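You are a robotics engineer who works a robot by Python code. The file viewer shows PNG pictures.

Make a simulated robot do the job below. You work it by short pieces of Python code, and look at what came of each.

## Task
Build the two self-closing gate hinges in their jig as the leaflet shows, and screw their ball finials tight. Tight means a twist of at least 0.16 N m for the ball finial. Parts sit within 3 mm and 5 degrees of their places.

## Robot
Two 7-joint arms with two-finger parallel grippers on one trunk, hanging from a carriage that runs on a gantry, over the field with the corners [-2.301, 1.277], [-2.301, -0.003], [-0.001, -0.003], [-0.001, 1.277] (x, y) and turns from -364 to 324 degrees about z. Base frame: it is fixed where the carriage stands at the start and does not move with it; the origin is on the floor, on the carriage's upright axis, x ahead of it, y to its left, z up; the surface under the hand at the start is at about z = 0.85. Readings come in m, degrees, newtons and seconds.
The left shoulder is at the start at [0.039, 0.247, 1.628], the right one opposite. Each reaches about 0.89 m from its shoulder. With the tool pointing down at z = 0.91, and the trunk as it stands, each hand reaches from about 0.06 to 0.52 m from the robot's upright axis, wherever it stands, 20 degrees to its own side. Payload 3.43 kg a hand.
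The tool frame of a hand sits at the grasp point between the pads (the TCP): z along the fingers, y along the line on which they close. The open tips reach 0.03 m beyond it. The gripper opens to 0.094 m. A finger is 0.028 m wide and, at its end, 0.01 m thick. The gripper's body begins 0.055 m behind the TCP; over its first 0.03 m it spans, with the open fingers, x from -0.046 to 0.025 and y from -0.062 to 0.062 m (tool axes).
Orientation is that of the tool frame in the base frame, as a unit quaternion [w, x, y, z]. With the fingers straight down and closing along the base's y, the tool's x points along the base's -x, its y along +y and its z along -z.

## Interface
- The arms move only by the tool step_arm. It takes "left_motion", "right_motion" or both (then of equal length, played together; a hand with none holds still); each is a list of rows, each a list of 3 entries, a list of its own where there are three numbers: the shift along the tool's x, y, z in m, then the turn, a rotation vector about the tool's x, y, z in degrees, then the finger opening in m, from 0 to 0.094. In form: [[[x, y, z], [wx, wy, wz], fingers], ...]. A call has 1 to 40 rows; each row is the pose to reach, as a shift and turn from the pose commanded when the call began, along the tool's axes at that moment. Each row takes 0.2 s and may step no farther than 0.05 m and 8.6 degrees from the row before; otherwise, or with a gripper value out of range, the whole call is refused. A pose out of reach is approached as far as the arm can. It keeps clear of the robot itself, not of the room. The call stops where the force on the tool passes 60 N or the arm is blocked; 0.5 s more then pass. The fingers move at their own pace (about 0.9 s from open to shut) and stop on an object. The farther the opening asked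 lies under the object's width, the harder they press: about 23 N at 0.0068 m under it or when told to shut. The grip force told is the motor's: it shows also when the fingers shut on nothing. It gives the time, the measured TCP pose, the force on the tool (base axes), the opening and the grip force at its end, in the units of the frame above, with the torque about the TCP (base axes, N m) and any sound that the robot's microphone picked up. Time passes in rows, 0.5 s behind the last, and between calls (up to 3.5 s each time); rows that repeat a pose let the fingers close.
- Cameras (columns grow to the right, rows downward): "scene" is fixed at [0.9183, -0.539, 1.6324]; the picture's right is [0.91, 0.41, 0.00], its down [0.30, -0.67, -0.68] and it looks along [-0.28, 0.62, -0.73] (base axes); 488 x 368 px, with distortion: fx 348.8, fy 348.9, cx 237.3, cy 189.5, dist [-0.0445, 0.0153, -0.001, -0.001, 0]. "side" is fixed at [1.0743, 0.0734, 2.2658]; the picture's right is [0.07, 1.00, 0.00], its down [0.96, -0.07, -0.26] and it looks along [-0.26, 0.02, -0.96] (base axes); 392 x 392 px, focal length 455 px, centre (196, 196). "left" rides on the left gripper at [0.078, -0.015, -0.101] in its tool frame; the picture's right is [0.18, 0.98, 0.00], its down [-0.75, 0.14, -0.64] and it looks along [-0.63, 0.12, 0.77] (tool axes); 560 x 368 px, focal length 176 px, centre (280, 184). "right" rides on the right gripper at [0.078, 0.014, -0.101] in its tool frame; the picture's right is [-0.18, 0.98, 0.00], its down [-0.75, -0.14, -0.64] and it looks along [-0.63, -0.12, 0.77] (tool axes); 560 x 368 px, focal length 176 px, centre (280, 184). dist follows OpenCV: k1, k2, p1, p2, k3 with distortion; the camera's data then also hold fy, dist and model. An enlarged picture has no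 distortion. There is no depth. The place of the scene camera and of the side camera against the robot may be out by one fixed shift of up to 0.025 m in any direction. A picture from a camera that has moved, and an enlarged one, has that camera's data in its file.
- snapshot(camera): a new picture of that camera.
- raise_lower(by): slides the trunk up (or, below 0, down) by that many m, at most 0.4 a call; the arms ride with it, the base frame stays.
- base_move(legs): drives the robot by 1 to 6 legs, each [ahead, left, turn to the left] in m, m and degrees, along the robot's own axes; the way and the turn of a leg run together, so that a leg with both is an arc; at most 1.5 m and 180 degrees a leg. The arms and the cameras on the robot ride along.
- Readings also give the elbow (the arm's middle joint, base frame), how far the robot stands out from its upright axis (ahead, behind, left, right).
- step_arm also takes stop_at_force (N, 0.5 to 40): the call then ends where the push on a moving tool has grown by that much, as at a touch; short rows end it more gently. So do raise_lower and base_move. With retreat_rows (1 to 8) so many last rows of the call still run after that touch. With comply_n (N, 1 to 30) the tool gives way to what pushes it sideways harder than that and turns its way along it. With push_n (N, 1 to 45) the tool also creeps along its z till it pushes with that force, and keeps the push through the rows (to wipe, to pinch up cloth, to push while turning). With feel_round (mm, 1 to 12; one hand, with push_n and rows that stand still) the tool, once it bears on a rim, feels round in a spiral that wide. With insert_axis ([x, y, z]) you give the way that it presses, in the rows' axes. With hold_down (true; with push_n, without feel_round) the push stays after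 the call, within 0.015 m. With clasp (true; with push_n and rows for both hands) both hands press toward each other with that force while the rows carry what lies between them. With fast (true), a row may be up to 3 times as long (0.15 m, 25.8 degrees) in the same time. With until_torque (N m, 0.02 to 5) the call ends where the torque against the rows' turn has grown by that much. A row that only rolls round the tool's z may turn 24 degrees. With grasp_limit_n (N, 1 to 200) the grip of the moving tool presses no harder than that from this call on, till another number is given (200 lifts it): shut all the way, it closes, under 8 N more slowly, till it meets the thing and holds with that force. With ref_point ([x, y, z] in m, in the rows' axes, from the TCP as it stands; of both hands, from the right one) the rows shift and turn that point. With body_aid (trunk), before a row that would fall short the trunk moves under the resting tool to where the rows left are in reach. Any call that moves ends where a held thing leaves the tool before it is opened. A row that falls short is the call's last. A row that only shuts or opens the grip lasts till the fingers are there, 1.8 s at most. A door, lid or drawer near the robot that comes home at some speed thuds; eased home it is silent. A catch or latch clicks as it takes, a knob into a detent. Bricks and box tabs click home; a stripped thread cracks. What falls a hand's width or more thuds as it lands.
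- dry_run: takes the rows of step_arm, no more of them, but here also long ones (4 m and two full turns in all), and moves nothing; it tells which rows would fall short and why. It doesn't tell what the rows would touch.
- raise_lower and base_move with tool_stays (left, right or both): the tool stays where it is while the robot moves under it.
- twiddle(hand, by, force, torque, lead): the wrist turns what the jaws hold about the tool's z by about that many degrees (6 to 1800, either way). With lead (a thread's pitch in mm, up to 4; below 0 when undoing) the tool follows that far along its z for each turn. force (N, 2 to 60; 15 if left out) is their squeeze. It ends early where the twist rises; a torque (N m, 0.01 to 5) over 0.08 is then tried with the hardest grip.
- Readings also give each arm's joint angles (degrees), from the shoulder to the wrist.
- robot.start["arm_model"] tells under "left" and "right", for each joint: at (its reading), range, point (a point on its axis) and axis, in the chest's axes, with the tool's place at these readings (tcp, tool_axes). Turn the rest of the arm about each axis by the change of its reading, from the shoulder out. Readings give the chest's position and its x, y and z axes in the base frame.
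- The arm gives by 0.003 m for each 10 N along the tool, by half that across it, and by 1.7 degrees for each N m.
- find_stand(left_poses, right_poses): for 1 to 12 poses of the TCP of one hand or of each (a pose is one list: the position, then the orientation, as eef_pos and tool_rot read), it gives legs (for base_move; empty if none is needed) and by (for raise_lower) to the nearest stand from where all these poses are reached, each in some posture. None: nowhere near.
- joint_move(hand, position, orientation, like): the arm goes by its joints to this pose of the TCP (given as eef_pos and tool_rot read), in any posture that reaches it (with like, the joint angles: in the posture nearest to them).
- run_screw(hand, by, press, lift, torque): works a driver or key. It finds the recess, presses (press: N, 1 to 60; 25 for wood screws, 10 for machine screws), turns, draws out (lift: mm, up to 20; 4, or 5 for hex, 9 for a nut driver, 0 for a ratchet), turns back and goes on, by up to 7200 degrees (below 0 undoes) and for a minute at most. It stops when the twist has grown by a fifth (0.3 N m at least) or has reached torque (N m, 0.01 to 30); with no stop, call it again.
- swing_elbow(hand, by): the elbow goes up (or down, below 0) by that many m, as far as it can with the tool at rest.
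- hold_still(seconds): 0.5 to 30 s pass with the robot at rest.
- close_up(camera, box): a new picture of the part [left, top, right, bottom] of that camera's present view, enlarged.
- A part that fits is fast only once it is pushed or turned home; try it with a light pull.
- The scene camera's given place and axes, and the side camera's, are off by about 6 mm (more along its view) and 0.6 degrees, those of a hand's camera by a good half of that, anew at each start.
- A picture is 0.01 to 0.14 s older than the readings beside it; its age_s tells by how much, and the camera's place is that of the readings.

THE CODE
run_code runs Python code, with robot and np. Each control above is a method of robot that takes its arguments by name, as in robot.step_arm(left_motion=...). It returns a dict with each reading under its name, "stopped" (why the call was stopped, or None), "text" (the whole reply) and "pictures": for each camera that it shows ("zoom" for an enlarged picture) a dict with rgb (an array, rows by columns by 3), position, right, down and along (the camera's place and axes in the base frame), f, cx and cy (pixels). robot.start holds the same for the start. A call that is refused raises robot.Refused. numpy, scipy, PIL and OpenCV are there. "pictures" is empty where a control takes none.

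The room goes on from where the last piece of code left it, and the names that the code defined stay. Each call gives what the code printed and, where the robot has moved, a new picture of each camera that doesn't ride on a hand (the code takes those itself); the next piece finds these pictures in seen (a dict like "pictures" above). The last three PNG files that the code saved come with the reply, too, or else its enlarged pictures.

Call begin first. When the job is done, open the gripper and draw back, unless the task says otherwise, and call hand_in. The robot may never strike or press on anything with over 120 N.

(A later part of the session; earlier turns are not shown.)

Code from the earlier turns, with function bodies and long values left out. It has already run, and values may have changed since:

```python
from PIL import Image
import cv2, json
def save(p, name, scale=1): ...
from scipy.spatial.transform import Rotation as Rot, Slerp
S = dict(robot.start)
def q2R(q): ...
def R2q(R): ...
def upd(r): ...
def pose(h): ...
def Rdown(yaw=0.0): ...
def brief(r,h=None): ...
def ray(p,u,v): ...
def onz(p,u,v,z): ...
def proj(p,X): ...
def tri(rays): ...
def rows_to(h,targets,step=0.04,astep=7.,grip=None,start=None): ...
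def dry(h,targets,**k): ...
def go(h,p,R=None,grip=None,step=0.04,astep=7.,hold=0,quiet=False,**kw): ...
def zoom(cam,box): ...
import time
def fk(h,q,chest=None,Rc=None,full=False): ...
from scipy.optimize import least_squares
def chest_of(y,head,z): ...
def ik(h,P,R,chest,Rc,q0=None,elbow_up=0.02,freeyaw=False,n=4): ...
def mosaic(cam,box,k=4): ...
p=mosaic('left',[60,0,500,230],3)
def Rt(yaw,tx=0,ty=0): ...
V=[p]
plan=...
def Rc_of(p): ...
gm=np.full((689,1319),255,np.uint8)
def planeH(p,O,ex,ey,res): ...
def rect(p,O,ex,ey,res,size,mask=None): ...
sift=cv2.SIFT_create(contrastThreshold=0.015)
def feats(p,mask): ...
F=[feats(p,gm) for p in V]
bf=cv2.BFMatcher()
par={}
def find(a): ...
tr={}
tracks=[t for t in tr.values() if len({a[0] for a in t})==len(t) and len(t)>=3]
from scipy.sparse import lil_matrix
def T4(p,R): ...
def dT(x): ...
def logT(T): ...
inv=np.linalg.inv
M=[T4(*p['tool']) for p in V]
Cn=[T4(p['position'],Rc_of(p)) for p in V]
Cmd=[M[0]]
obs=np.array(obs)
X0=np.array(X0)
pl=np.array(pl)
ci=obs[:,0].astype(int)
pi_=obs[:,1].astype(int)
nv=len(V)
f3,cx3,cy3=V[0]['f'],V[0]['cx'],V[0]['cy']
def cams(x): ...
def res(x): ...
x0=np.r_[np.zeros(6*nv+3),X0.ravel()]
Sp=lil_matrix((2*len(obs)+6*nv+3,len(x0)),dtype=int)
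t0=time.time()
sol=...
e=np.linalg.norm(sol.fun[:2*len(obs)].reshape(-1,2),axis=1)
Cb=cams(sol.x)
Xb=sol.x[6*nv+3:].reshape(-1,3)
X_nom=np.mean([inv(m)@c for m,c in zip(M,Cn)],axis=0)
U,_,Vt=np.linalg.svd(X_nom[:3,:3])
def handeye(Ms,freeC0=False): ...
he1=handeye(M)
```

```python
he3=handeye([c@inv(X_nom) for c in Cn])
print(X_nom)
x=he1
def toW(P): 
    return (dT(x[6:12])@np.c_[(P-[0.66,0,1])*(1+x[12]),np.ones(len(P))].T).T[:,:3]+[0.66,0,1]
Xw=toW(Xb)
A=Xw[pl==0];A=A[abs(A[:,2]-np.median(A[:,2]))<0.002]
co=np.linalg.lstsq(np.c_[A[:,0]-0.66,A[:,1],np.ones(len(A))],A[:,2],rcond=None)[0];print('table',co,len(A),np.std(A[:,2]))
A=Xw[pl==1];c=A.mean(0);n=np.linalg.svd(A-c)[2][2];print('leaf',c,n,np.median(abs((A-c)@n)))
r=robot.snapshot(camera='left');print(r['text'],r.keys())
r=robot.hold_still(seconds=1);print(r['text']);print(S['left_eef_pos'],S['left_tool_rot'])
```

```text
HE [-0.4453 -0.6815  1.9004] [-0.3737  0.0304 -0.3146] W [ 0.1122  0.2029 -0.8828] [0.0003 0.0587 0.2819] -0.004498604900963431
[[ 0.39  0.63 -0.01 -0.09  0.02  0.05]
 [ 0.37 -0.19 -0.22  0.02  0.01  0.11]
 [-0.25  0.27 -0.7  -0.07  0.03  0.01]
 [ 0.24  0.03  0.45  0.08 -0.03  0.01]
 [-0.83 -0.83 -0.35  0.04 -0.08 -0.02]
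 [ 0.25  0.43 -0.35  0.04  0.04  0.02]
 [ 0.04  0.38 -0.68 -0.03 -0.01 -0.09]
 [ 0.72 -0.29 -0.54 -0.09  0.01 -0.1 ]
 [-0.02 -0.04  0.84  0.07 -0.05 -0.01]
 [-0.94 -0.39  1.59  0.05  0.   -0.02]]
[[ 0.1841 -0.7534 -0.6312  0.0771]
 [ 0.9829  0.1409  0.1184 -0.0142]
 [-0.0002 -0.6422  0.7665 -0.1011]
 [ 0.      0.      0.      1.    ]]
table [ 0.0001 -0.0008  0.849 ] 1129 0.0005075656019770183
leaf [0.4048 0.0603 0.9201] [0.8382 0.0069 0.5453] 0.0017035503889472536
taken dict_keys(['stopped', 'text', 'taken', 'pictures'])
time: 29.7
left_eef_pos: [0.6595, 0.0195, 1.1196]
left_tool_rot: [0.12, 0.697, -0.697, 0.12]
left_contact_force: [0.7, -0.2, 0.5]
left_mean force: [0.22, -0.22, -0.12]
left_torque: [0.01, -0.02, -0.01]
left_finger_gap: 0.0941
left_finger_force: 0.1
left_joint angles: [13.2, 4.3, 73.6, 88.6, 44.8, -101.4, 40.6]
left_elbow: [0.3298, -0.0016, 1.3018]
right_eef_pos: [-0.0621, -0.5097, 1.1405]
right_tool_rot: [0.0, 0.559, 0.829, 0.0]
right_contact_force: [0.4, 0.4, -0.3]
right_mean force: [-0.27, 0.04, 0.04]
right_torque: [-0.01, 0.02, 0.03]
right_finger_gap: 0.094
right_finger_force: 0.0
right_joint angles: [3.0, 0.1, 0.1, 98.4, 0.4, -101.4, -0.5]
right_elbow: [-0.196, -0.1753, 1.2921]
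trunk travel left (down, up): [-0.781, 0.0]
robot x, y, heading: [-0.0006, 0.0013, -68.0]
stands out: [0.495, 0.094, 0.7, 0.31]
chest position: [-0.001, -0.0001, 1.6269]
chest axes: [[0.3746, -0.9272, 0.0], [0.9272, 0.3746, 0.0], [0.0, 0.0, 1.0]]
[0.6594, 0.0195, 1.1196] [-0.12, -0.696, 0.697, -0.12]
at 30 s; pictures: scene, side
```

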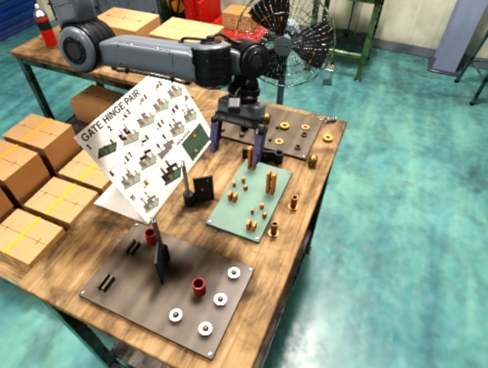

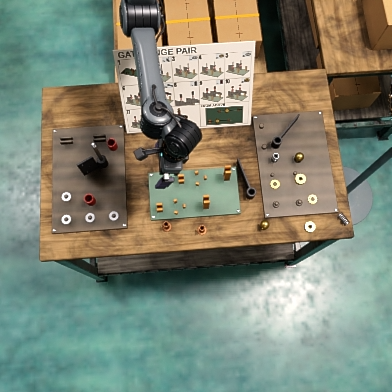

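```python
HE=X_nom@dT(he1[:6])
def setcam(p,C):
    p['position']=C[:3,3].copy();p['right']=C[:3,0].copy();p['down']=C[:3,1].copy();p['along']=C[:3,2].copy()
def getC(p): return T4(p['position'],Rc_of(p))
for p,c in zip(V,Cb):
    C=c.copy();C[:3,3]=toW(c[None,:3,3])[0];C[:3,:3]=dT(he1[6:12])[:3,:3]@c[:3,:3];setcam(p,C)
kf=sol.x[6*nv:6*nv+3];print(kf)
# dense map: every table-plane feature of every view that is in a track
MAP=[[[],[]],[[],[]]]
idx=0
for t in tracks:
    rs=[ray(V[a[0]],*F[a[0]][a[1]][1][a[2]]) for a in t]
    X,e=tri(rs)
    if max(e)>0.0005: continue
    if t[0][1]==0 and abs(X[2]-0.849)<0.002:
        X=np.mean([o+d*(0.849-o[2])/d[2] for o,d in rs],axis=0)
    for a in t[:3]:
        MAP[a[1]][0].append(X);MAP[a[1]][1].append(F[a[0]][a[1]][2][a[2]])
MAP=[[np.array(a),np.array(b,np.float32)] for a,b in MAP]
print([len(m[0]) for m in MAP])
def projn(p,X):
    d=(np.atleast_2d(X)-p['position'])@Rc_of(p)
    return d[:,:2]/d[:,2:]*p['f']+[p['cx'],p['cy']]
def localize(p,tol=0.012,mask=None,prior=(0.0008,0.003),verbose=True,apply=True):
    Fp=feats(p,mask);XX=[];UU=[]
    for pi in (0,1):
        xy,uv,d=Fp[pi]
        if d is None or len(d)<2: continue
        Xm,dm=MAP[pi]
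        dep=(Xm-p['position'])@p['along'];um=projn(p,Xm)
        mk=((np.linalg.norm(uv[:,None]-um[None],axis=2)<tol*p['f']/np.maximum(dep,0.05)[None])&(dep>0.03)[None]).astype(np.uint8)
        for m in bf.knnMatch(d,dm,k=1,mask=mk):
            if m and m[0].distance<190: XX.append(Xm[m[0].trainIdx]);UU.append(uv[m[0].queryIdx])
    if len(XX)<12:
        if verbose: print('loc: few',len(XX))
        return None
    XX=np.array(XX);UU=np.array(UU);C0=getC(p)
    w=1/0.00025
    def r_(x,sel):
        C=C0@dT(x);d=(XX[sel]-C[:3,3])@C[:3,:3]
        e=(d[:,:2]/d[:,2:]*p['f']+[p['cx'],p['cy']]-UU[sel])*d[:,2:]/p['f']*w
        return np.r_[e.ravel(),x[:3]/prior[0],x[3:]/prior[1]]
    sel=np.ones(len(XX),bool);x=np.zeros(6)
    for fs in (20,5,1.5):
        x=least_squares(r_,x,args=(sel,),loss='cauchy',f_scale=fs,x_scale=1e-3).x
    e=np.linalg.norm(r_(x,sel)[:-6].reshape(-1,2),axis=1);sel=e<2.5
    if sel.sum()<12:
        if verbose: print('loc: few inliers',sel.sum(),len(sel))
        return None
    x=least_squares(r_,x,args=(sel,),x_scale=1e-3).x
    C=C0@dT(x)
    if verbose: print('loc: n',sel.sum(),'/',len(sel),'med',round(float(np.median(e[sel]))*0.25,3),'d mm',((C[:3,3]-C0[:3,3])*1000).round(2),'deg',np.degrees(C0[:3,:3]@x[3:]).round(2))
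    if apply: setcam(p,C)
    p['loc']=True
    return C
r=go('left',[0.66,0.0,1.13],Rt(0),hold=1)
r=go('left',[0.62,-0.25,1.14],Rt(-90),hold=1)
def hv(box=[60,0,500,230],k=3,loc=True):
    p=mosaic('left',box,k);setcam(p,T4(*p['tool'])@HE)
    if loc: localize(p,mask=gm if (k==3 and box==[60,0,500,230] and S['left_finger_gap']>0.09) else None)
    return p
p=hv();V.append(p);save(p,'a.png')
SD0=mosaic('side',[35,35,360,245],5);SC0=mosaic('scene',[60,55,355,365],5)
FIX={}
for q in (SD0,SC0):
    localize(q,tol=0.04,prior=(0.05,0.05));localize(q,tol=0.005,prior=(0.02,0.02));FIX[q['cam']]=getC(q)
save(SD0,'b.png');save(SC0,'c.png',0.8)
```

```text
[0.0004 0.0002 0.0019]
[3324, 1059]
left p [0.6594 0.0002 1.1305] z [ 0.004 -0.002 -1.   ] x [-1.     0.006 -0.004] F [-0.6, -0.1, 0.4] T [-0.02, 0.0, 0.0] gap 0.0941 ff 0.1 elb [0.3012, 0.0547, 1.2915] J [1.3, 4.9, 57.3, 94.3, 10.6, -99.0, -0.2]
stopped None t 33.0
left p [ 0.6211 -0.253   1.1402] z [ 0.0014  0.0042 -1.    ] x [-0.0028  1.      0.0042] F [0.1, -1.1, -0.4] T [-0.01, -0.02, 0.0] gap 0.0941 ff 0.0 elb [0.3433, -0.0285, 1.3139] J [15.6, 7.2, 32.9, 80.7, -19.6, -98.2, -35.9]
stopped None t 36.1
loc: n 108 / 116 med 0.139 d mm [-0.92 -0.3   1.45] deg [0.08 0.04 0.03]
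loc: n 710 / 811 med 0.173 d mm [ 1.11  3.63 20.78] deg [ 0.18  0.22 -0.36]
loc: n 741 / 783 med 0.17 d mm [ 0.43  0.24 -0.2 ] deg [-0.01  0.02  0.  ]
loc: n 570 / 622 med 0.179 d mm [-4.18 -0.65  4.64] deg [-0.26  0.24 -0.19]
loc: n 564 / 586 med 0.178 d mm [ 0.08  0.02 -0.08] deg [0. 0. 0.]
at 36 s; pictures: scene, side, a.png, b.png, c.png
```

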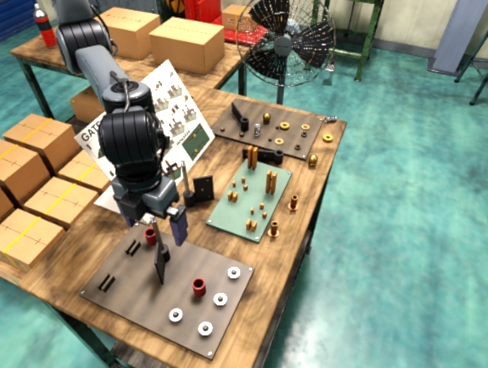

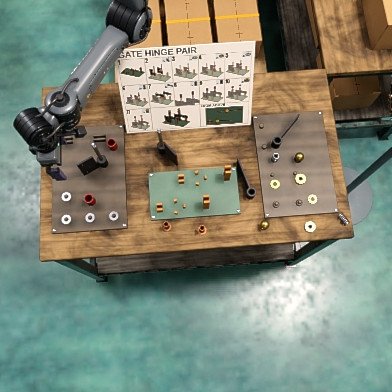

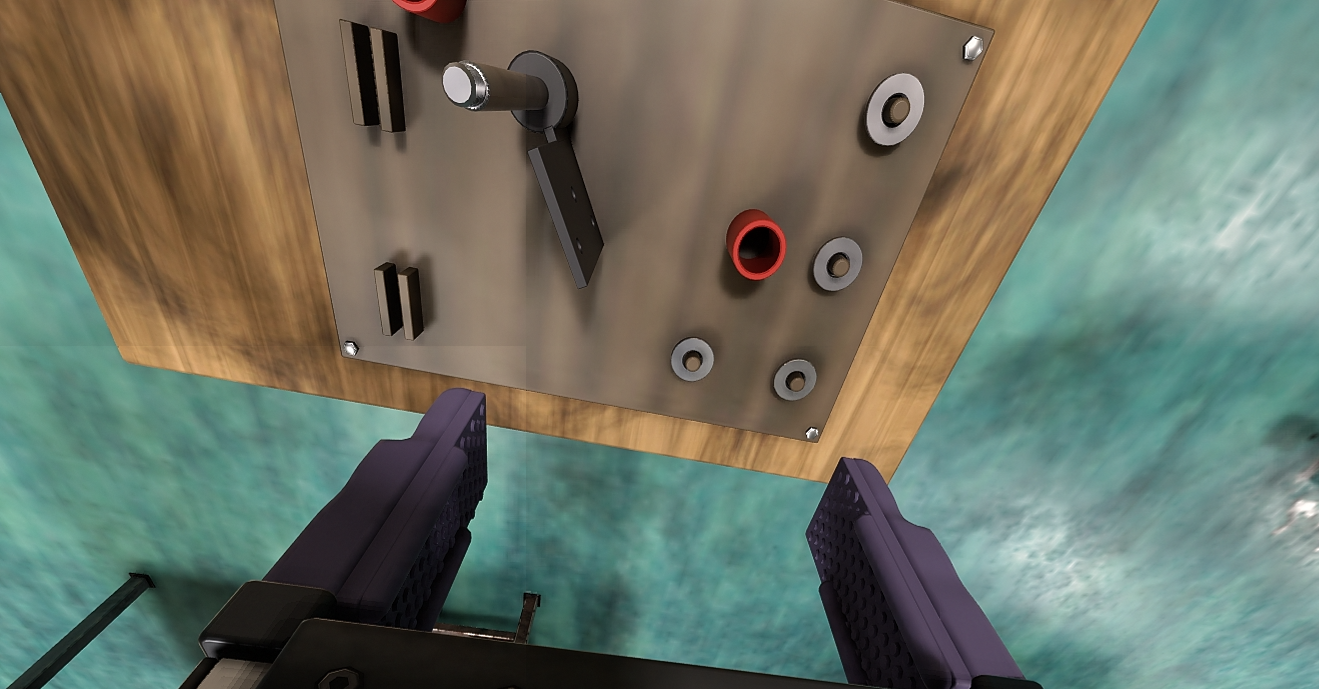

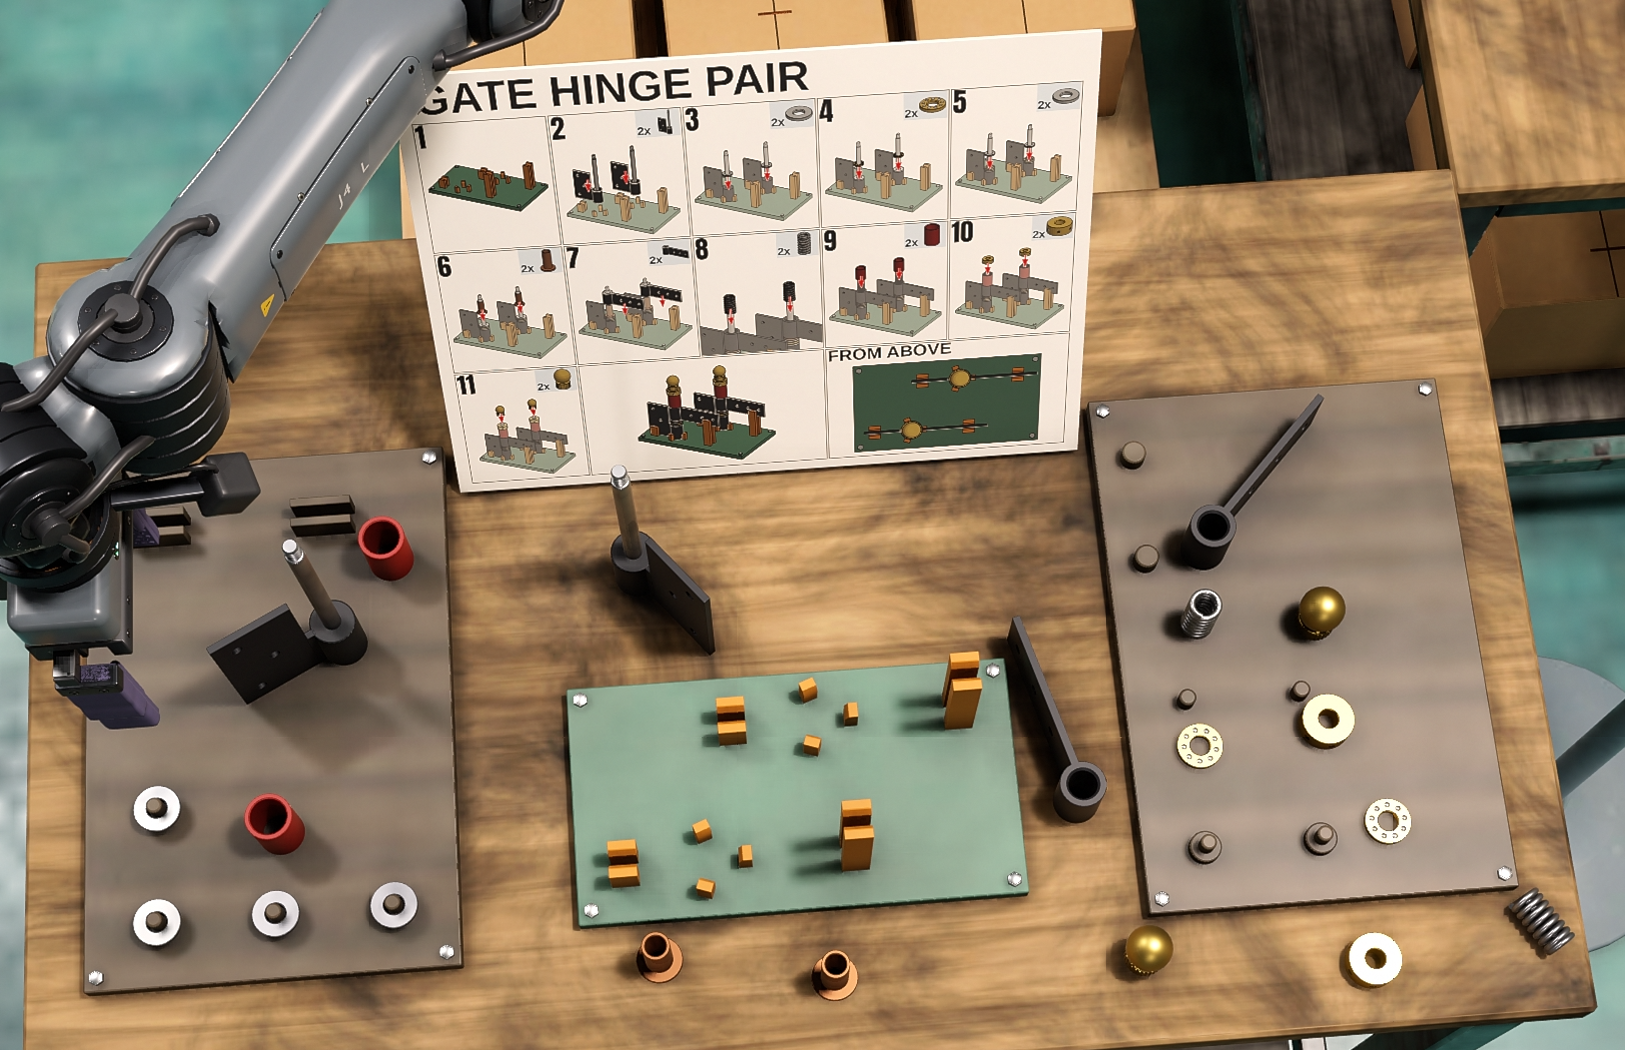

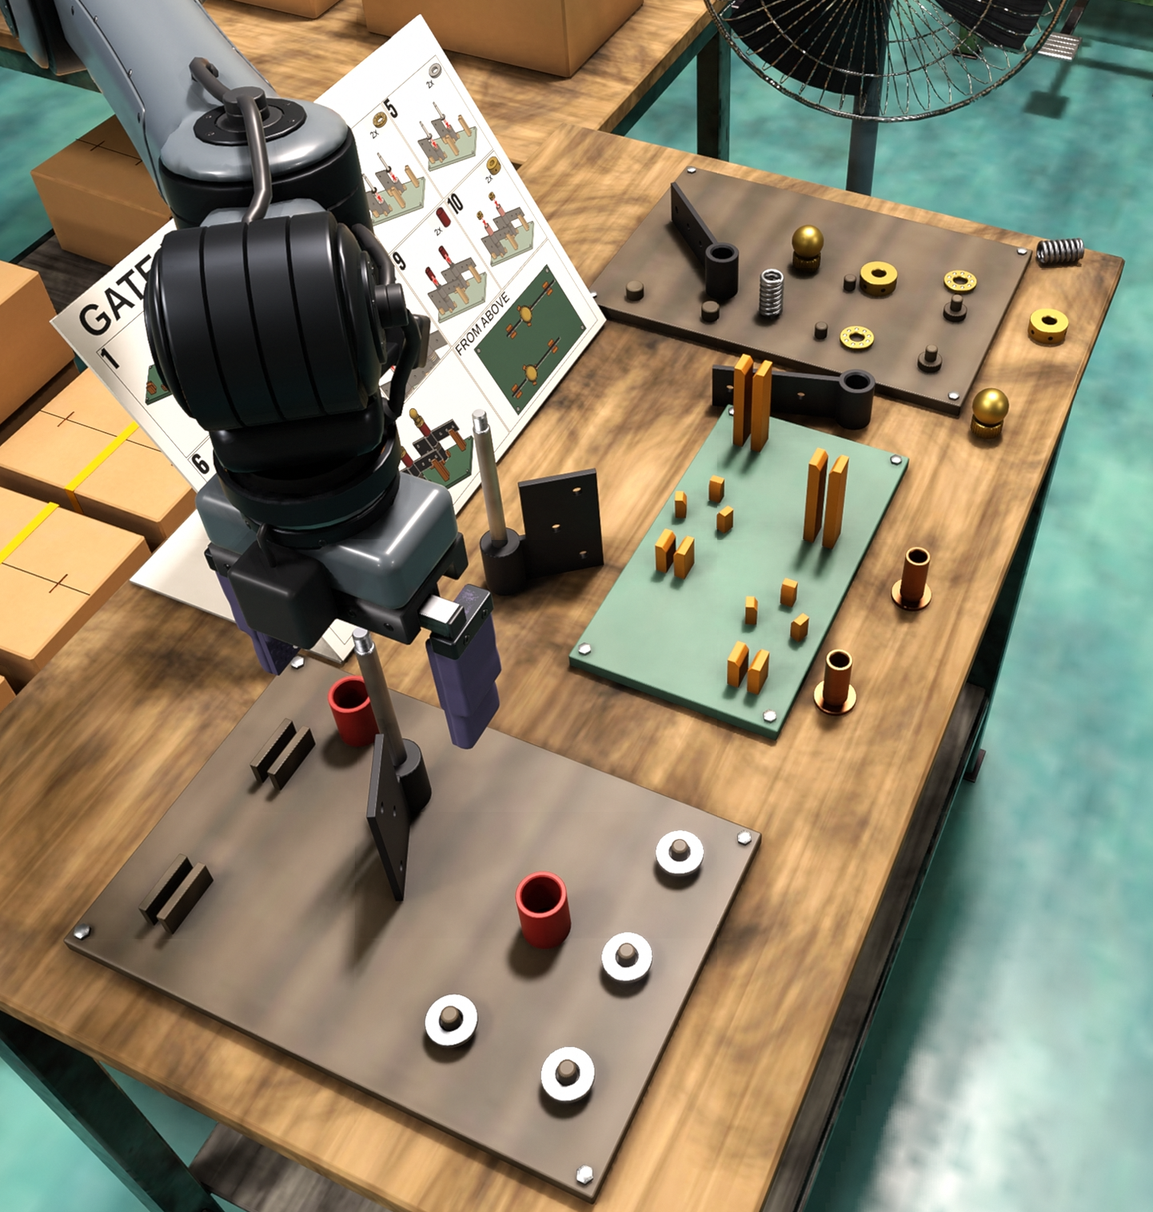

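```python
from scipy.ndimage import map_coordinates, gaussian_filter
def t2(a,b): 
    X,e=tri([ray(SD0,*a),ray(SC0,b[0]/0.8,b[1]/0.8)]);return X,round(e[0]*1000,1)
PT={}
for nm,a,b in [('pinA',(618,471),(479,415)),('pinB',(290,546),(361,635)),('plAend',(710,598),(596,470)),('plBend',(210,652),(371,812)),
 ('w1',(393,905),(680,854)),('w2',(275,913),(626,957)),('w3',(156,922),(567,1075)),('w4',(156,808),(451,1020)),
 ('red1',(380,539),(350,695)),('red2',(268,816),(542,894)),('bush1',(654,946),(839,659)),('bush2',(835,963),(918,555)),
 ('strap1',(1083,784),(857,382)),('strap2',(1213,526),(722,253)),('spring1',(1205,604),(771,278)),('spring2',(1540,920),(1060,252)),
 ('cage1',(1199,745),(857,337)),('cage2',(1388,821),(961,280)),('col1',(1329,718),(879,273)),('col2',(1376,958),(1049,321)),('ball1',(1150,948),(990,405)),('ball2',(1322,608),(808,240)),
 ('j1',(567,691),(569,657)),('j4',(579,926),(776,734)),('j3',(1028,892),(909,459)),('tR',(463,965),(762,834)),('tL',(1151,913),(962,406))]:
    PT[nm],e=t2(a,b);print(nm,PT[nm],e)
def gray(p):
    if 'g' not in p: p['g']=gaussian_filter(p['rgb'].astype(np.float32),(0.7,0.7,0))
    return p['g']
def circ(c,r,n=48,ax=None):
    a=np.linspace(0,2*np.pi,n,endpoint=False)
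    R=np.eye(3) if ax is None else ax
    return np.array(c)+r*(np.outer(np.cos(a),R[:,0])+np.outer(np.sin(a),R[:,1])), -np.outer(np.sin(a),R[:,0])+np.outer(np.cos(a),R[:,1])
def seg(a,b,n=12):
    a=np.array(a,float);b=np.array(b,float);s=np.linspace(0.1,0.9,n)
    return a+np.outer(s,b-a),np.tile((b-a)/np.linalg.norm(b-a),(n,1))
def cat(*L): return np.vstack([l[0] for l in L]),np.vstack([l[1] for l in L])
def fit(model,x0,views,rng=(2.0,1.0,0.6,0.4),prior=None,verbose=True,minG=3):
    x=np.array(x0,float);x00=x.copy()
    for R_ in rng:
        D=[]
        for p in views:
            X,Tn=model(x,p);u=projn(p,X);t=projn(p,X+Tn*1e-4)-u;t/=np.linalg.norm(t,axis=1)[:,None]+1e-12
            n=np.c_[-t[:,1],t[:,0]];dep=(X-p['position'])@p['along'];ppm=p['f']/dep/1000
            s=np.linspace(-1,1,41)[None]*np.maximum(R_*ppm,1.5)[:,None]
            P=u[:,None]+s[...,None]*n[:,None];g=gray(p)
            def sm(P): return np.stack([map_coordinates(g[...,c],[P[...,1]-0.5,P[...,0]-0.5],order=1,mode='nearest') for c in range(3)],-1)
            gr=np.linalg.norm(np.sqrt(sm(P+0.7*n[:,None])+10)-np.sqrt(sm(P-0.7*n[:,None])+10),axis=-1)*12
            k=np.argmax(gr*(1-0.25*np.linspace(-1,1,41)**2),1);ii=np.arange(len(k));gm_=gr[ii,k]
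            ok=(k>0)&(k<40)&(gm_>minG)&(u[:,0]>3)&(u[:,1]>3)&(u[:,0]<g.shape[1]-3)&(u[:,1]<g.shape[0]-3)&(dep>0)
            D.append((p,ok,P[ii,k],n,ppm,np.minimum(gm_/15,1)))
        def r_(x):
            o=[(((projn(p,model(x,p)[0])-P)*n).sum(1)/ppm*w)[ok] for p,ok,P,n,ppm,w in D]
            if prior is not None: o.append((x-x00)/np.array(prior)*0.3)
            return np.concatenate(o)
        s_=least_squares(r_,x,loss='cauchy',f_scale=R_*0.3,x_scale=1e-3);x=s_.x
    if verbose: print('fit',(x*1000).round(2),'med',round(float(np.median(abs(s_.fun))),3),'n',len(s_.fun))
    return x
def crop(p,X,half=0.03,size=330,pts=None,col=(0,255,0)):
    u=projn(p,X)[0];dep=(np.array(X)-p['position'])@p['along'];h=half*p['f']/dep;a=size/(2*h)
    Mx=np.array([[a,0,-a*(u[0]-h)+0.5*a-0.5],[0,a,-a*(u[1]-h)+0.5*a-0.5]])
    im=cv2.warpAffine(p['rgb'],Mx,(size,size),flags=cv2.INTER_CUBIC)
    im=(255*(im/255.)**0.75).astype(np.uint8)
    if pts is not None:
        for q in (projn(p,pts)-u+h)*a-0.5:
            if np.all(np.abs(q)<5000): cv2.circle(im,(int(q[0]*16),int(q[1]*16)),16,col,-1,cv2.LINE_AA,4)
    return im
def sheet(ims,name,cols=4):
    ims=list(ims);cols=min(cols,len(ims))
    while len(ims)%cols: ims.append(np.zeros_like(ims[0]))
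    Image.fromarray(np.vstack([np.hstack(ims[i:i+cols]) for i in range(0,len(ims),cols)])).save(name)
def visible(p,X):
    u=projn(p,X)[0]
    if (np.array(X)-p['position'])@p['along']<0.03: return False
    if not(15<u[0]<p['rgb'].shape[1]-15 and 15<u[1]<p['rgb'].shape[0]-15): return False
    if p['cam']=='left' and p['rgb'].shape[:2]==gm.shape and gm[int(u[1]),int(u[0])]==0: return False
    return True
def ortho(p,c,half,z,res=0.0001,grid=0.01):
    O=[c[0]-half[0],c[1]-half[1],z];size=(int(2*half[1]/res),int(2*half[0]/res))
    im,m,H=rect(p,O,[0,1,0],[1,0,0],res,size);im=im.copy()
    for gx in np.arange(np.ceil(O[0]/grid)*grid,c[0]+half[0],grid):
        v=int(round((gx-O[0])/res));cv2.line(im,(0,v),(12,v),(0,0,255),1);cv2.putText(im,'%d'%round(gx*1000),(14,v+4),0,0.4,(0,0,255),1)
        for gy in np.arange(np.ceil(O[1]/grid)*grid,c[1]+half[1],grid):
            u=int(round((gy-O[1])/res));cv2.drawMarker(im,(u,v),(0,0,255),cv2.MARKER_CROSS,5)
    for gy in np.arange(np.ceil(O[1]/grid)*grid,c[1]+half[1],grid):
        u=int(round((gy-O[1])/res));cv2.putText(im,'%d'%round(gy*1000),(u-10,12),0,0.4,(0,0,255),1)
    return im
ALL=V+[SD0,SC0]
c=np.array([0.63,0.085,0.87])
sheet([crop(p,c,0.06,440) for p in ALL if visible(p,c)][:9],'a.png',3)
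```

```text
pinA [0.508  0.0128 1.0204] 0.4
pinB [ 0.5459 -0.1824  1.0313] 0.5
plAend [0.5657 0.0617 0.9472] 0.5
plBend [ 0.5818 -0.2471  0.9633] 0.8
w1 [ 0.7288 -0.1547  0.8716] 0.2
w2 [ 0.728  -0.2296  0.8721] 0.1
w3 [ 0.728 -0.305  0.872] 0.1
w4 [ 0.6531 -0.3045  0.8731] 0.1
red1 [ 0.4894 -0.151   0.9011] 0.5
red2 [ 0.6726 -0.2264  0.9019] 0.3
bush1 [0.7731 0.0106 0.8957] 0.3
bush2 [0.793  0.1222 0.8958] 0.1
strap1 [0.6881 0.2899 0.8896] 0.0
strap2 [0.5234 0.3923 0.9023] 0.3
spring1 [0.5753 0.3812 0.898 ] 0.3
spring2 [0.7932 0.5773 0.8588] 0.3
cage1 [0.6613 0.3719 0.8666] 0.1
cage2 [0.7218 0.4874 0.8666] 0.0
col1 [0.652  0.457  0.8745] 0.1
col2 [0.8097 0.4679 0.8613] 0.1
ball1 [0.7943 0.3224 0.8754] 0.5
ball2 [0.5811 0.4591 0.8893] 0.1
j1 [ 0.5893 -0.038   0.8591] 0.2
j4 [ 0.7481 -0.0384  0.8576] 0.2
j3 [0.7489 0.2511 0.8595] 0.0
tR [ 0.768  -0.1136  0.858 ] 0.0
tL [0.7698 0.3281 0.8612] 0.6
at 36 s; pictures: a.png
```

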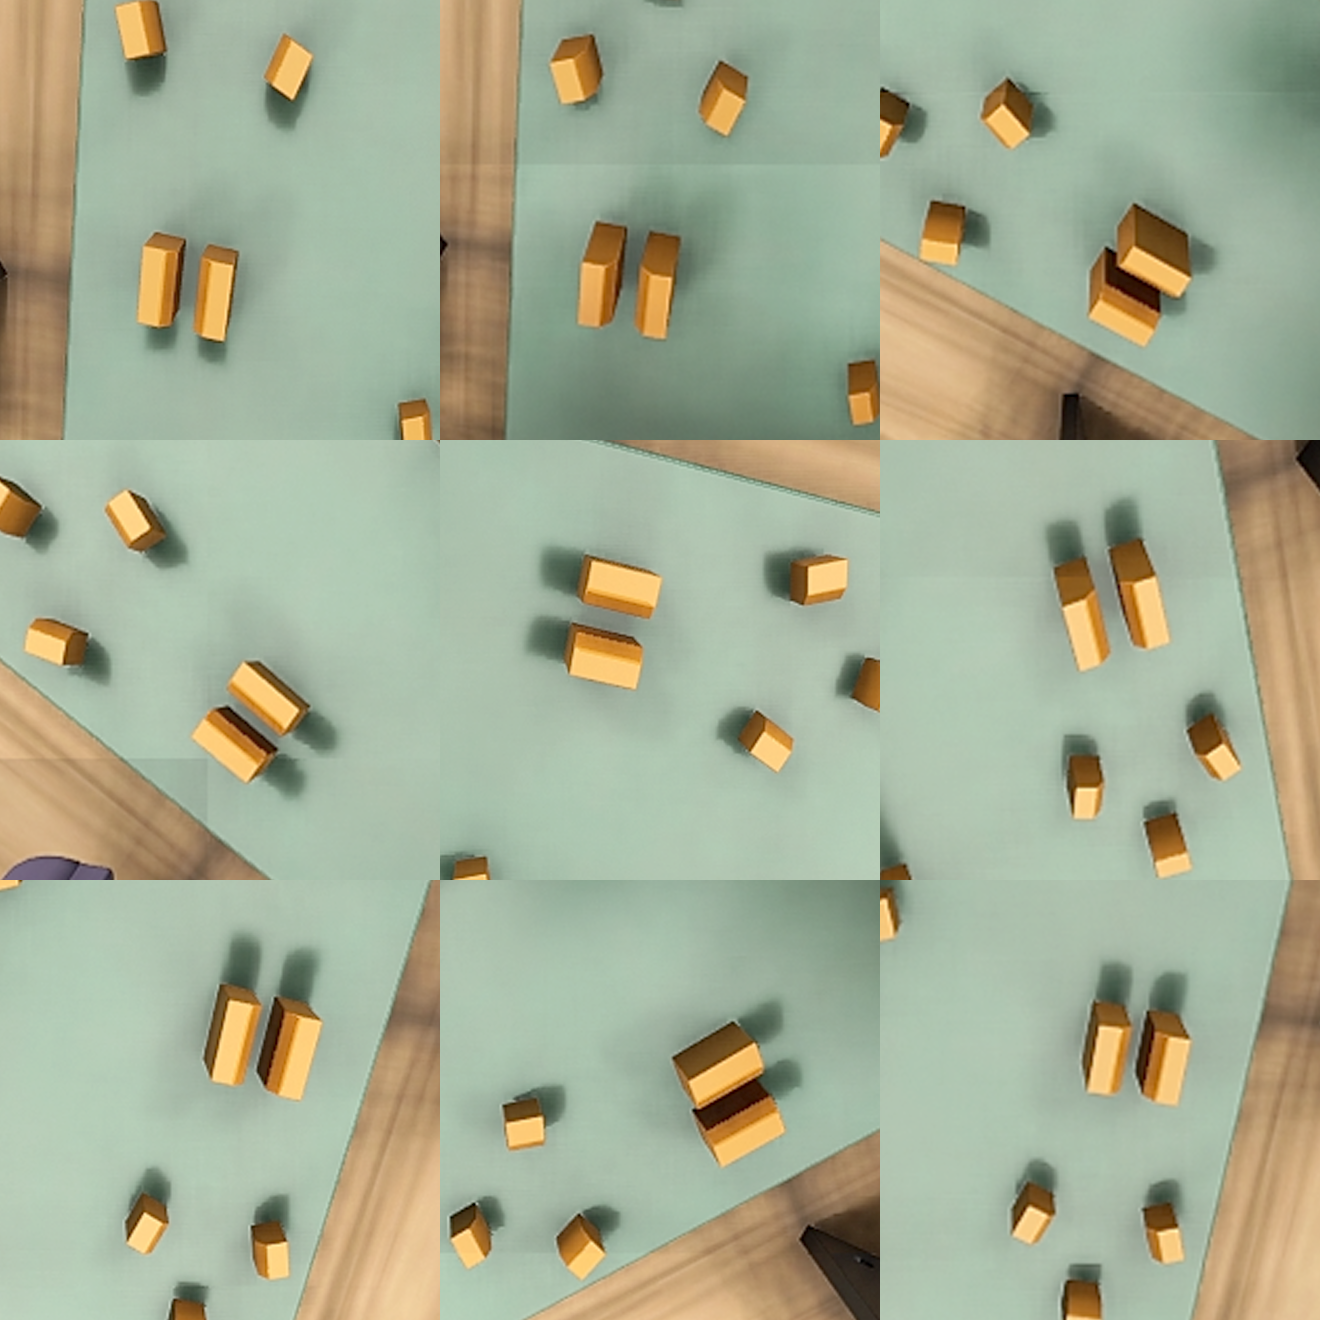

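```python
for nm,a,b in [('p1',(851,709),(718,482)),('p2',(807,685),(681,497)),('p3',(812,742),(726,513)),('s1',(730,702),(665,537)),('s2',(732,726),(686,544)),('T1',(964,657),(743,362)),('T2',(966,684),(764,369)),
  ('q1',(745,852),(790,585)),('q2',(701,827),(751,602)),('q3',(706,885),(800,620)),('r1',(622,846),(738,650)),('r2',(623,871),(759,657)),('U1',(856,805),(818,455)),('U2',(859,832),(839,461))]:
    PT[nm],e=t2(a,b);print(nm,PT[nm],e)
Image.fromarray(ortho(V[2],[0.67,0.11],[0.085,0.15],0.877,res=0.0002)).save('a.png')
Image.fromarray(ortho(V[7],[0.67,0.11],[0.085,0.15],0.877,res=0.0002)).save('b.png')
```

```text
p1 [0.6241 0.1469 0.8796] 0.9
p2 [0.6053 0.1197 0.8806] 0.4
p3 [0.6432 0.1199 0.8784] 0.1
s1 [0.6158 0.069  0.8904] 0.0
s2 [0.6324 0.0691 0.8901] 0.4
T1 [0.6154 0.2169 0.9434] 0.1
T2 [0.6331 0.2165 0.9428] 0.3
q1 [0.7139 0.0714 0.8798] 0.5
q2 [0.6949 0.0445 0.8806] 0.1
q3 [0.7325 0.0451 0.8781] 0.2
r1 [ 0.7059 -0.006   0.8902] 0.2
r2 [ 0.7219 -0.0062  0.8908] 0.6
U1 [0.7058 0.1415 0.9452] 0.2
U2 [0.7223 0.1419 0.9449] 0.7
at 36 s; pictures: a.png, b.png
```

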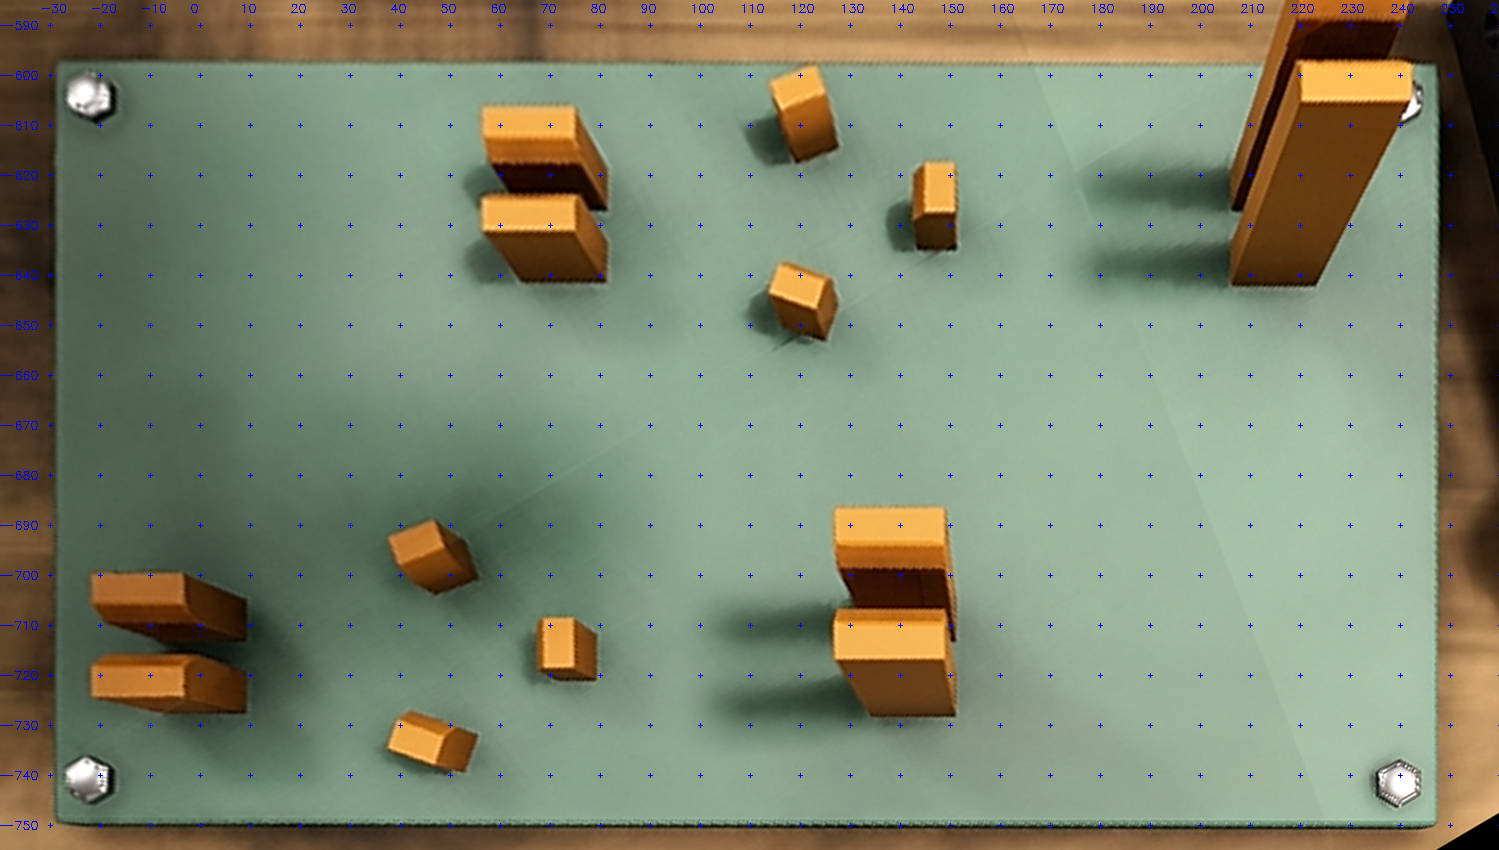

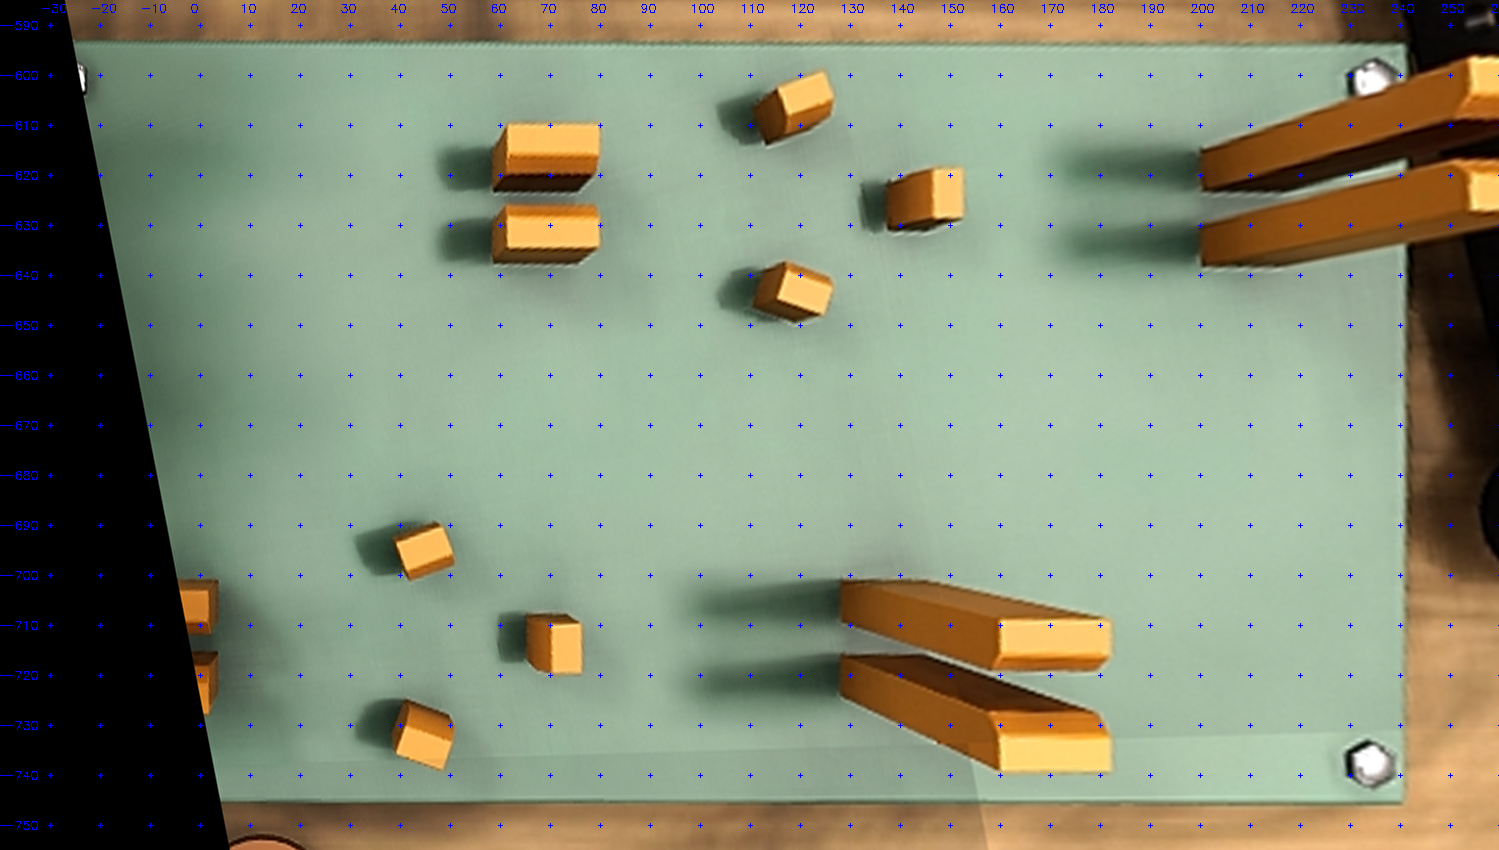

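```python
def rectm(c,u,v,a,b,n=6):
    c=np.array(c);u=np.array(u)*a;v=np.array(v)*b
    P=[c-u-v,c+u-v,c+u+v,c-u+v]
    return cat(*[seg(P[i],P[(i+1)%4],n) for i in range(4)])
def jigm(x,p):
    xc,yc,z,r,a,ang,zs,ys,xs,zt,yt=x;L=[]
    for t in (0,ang,-ang):
        u=np.array([np.sin(t),np.cos(t),0]);v=np.array([u[1],-u[0],0])
        L.append(rectm(np.array([xc,yc,z])+r*u,u,v,a,0.005))
    for s in (-1,1):
        L.append(rectm([xc+s*xs,yc+ys,zs],[1,0,0],[0,1,0],a,0.009))
        L.append(rectm([xc+s*(xs+0.0003),yc+yt,zt],[1,0,0],[0,1,0],a,0.009))
    return cat(*L)
JG={}
for nm,c in (('N',(0.6241,0.1267)),('F',(0.7139,0.0515))):
    vs=[p for p in V[:10] if visible(p,[*c,0.88])]
    x=fit(jigm,[*c,0.8795,0.0202,0.003,np.radians(110),0.8895,-0.0575,0.0082,0.944,0.09],vs,rng=(1.0,0.7,0.5));JG[nm]=x
sheet([crop(p,[*c,0.88],0.1,600,jigm(x,p)[0],(0,0,255)) for p in vs[:4]],'a.png',2)
def pintm(x,p):
    xc,yc,z0,yaw,ht,rt,hk,rk,hp,r0,r1,th=x
    u=np.array([np.cos(yaw),np.sin(yaw),0]);v=np.array([-u[1],u[0],0]);c=np.array([xc,yc,z0]);ez=np.array([0,0,1.])
    return cat(circ(c+ez*ht,rt,24),circ(c+ez*hk,rk,36),rectm(c+ez*hp+u*(r0+r1)/2,u,v,(r1-r0)/2,th/2,10))
c=PT['pinA'];yaw=np.arctan2(*(PT['plAend']-c)[1::-1]);print(np.degrees(yaw))
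vs=[p for p in ALL if visible(p,c) and visible(p,c-[0,0,0.1])]
sheet([crop(p,c-[-0.02,-0.02,0.07],0.1,440,pintm([c[0],c[1],0.849,yaw,0.171,0.004,0.04,0.016,0.098,0.02,0.075,0.005],p)[0]) for p in vs],'b.png',3)
```

```text
fit [ 624.09  127.02  880.87   20.97    3.01 1919.46  889.23  -58.08    8.95  942.98   90.3 ] med 0.091 n 1411
fit [ 714.07   51.67  880.94   20.97    3.01 1920.08  888.86  -58.14    8.95  943.23   90.19] med 0.084 n 1554
40.23507954558138
at 36 s; pictures: a.png, b.png
```

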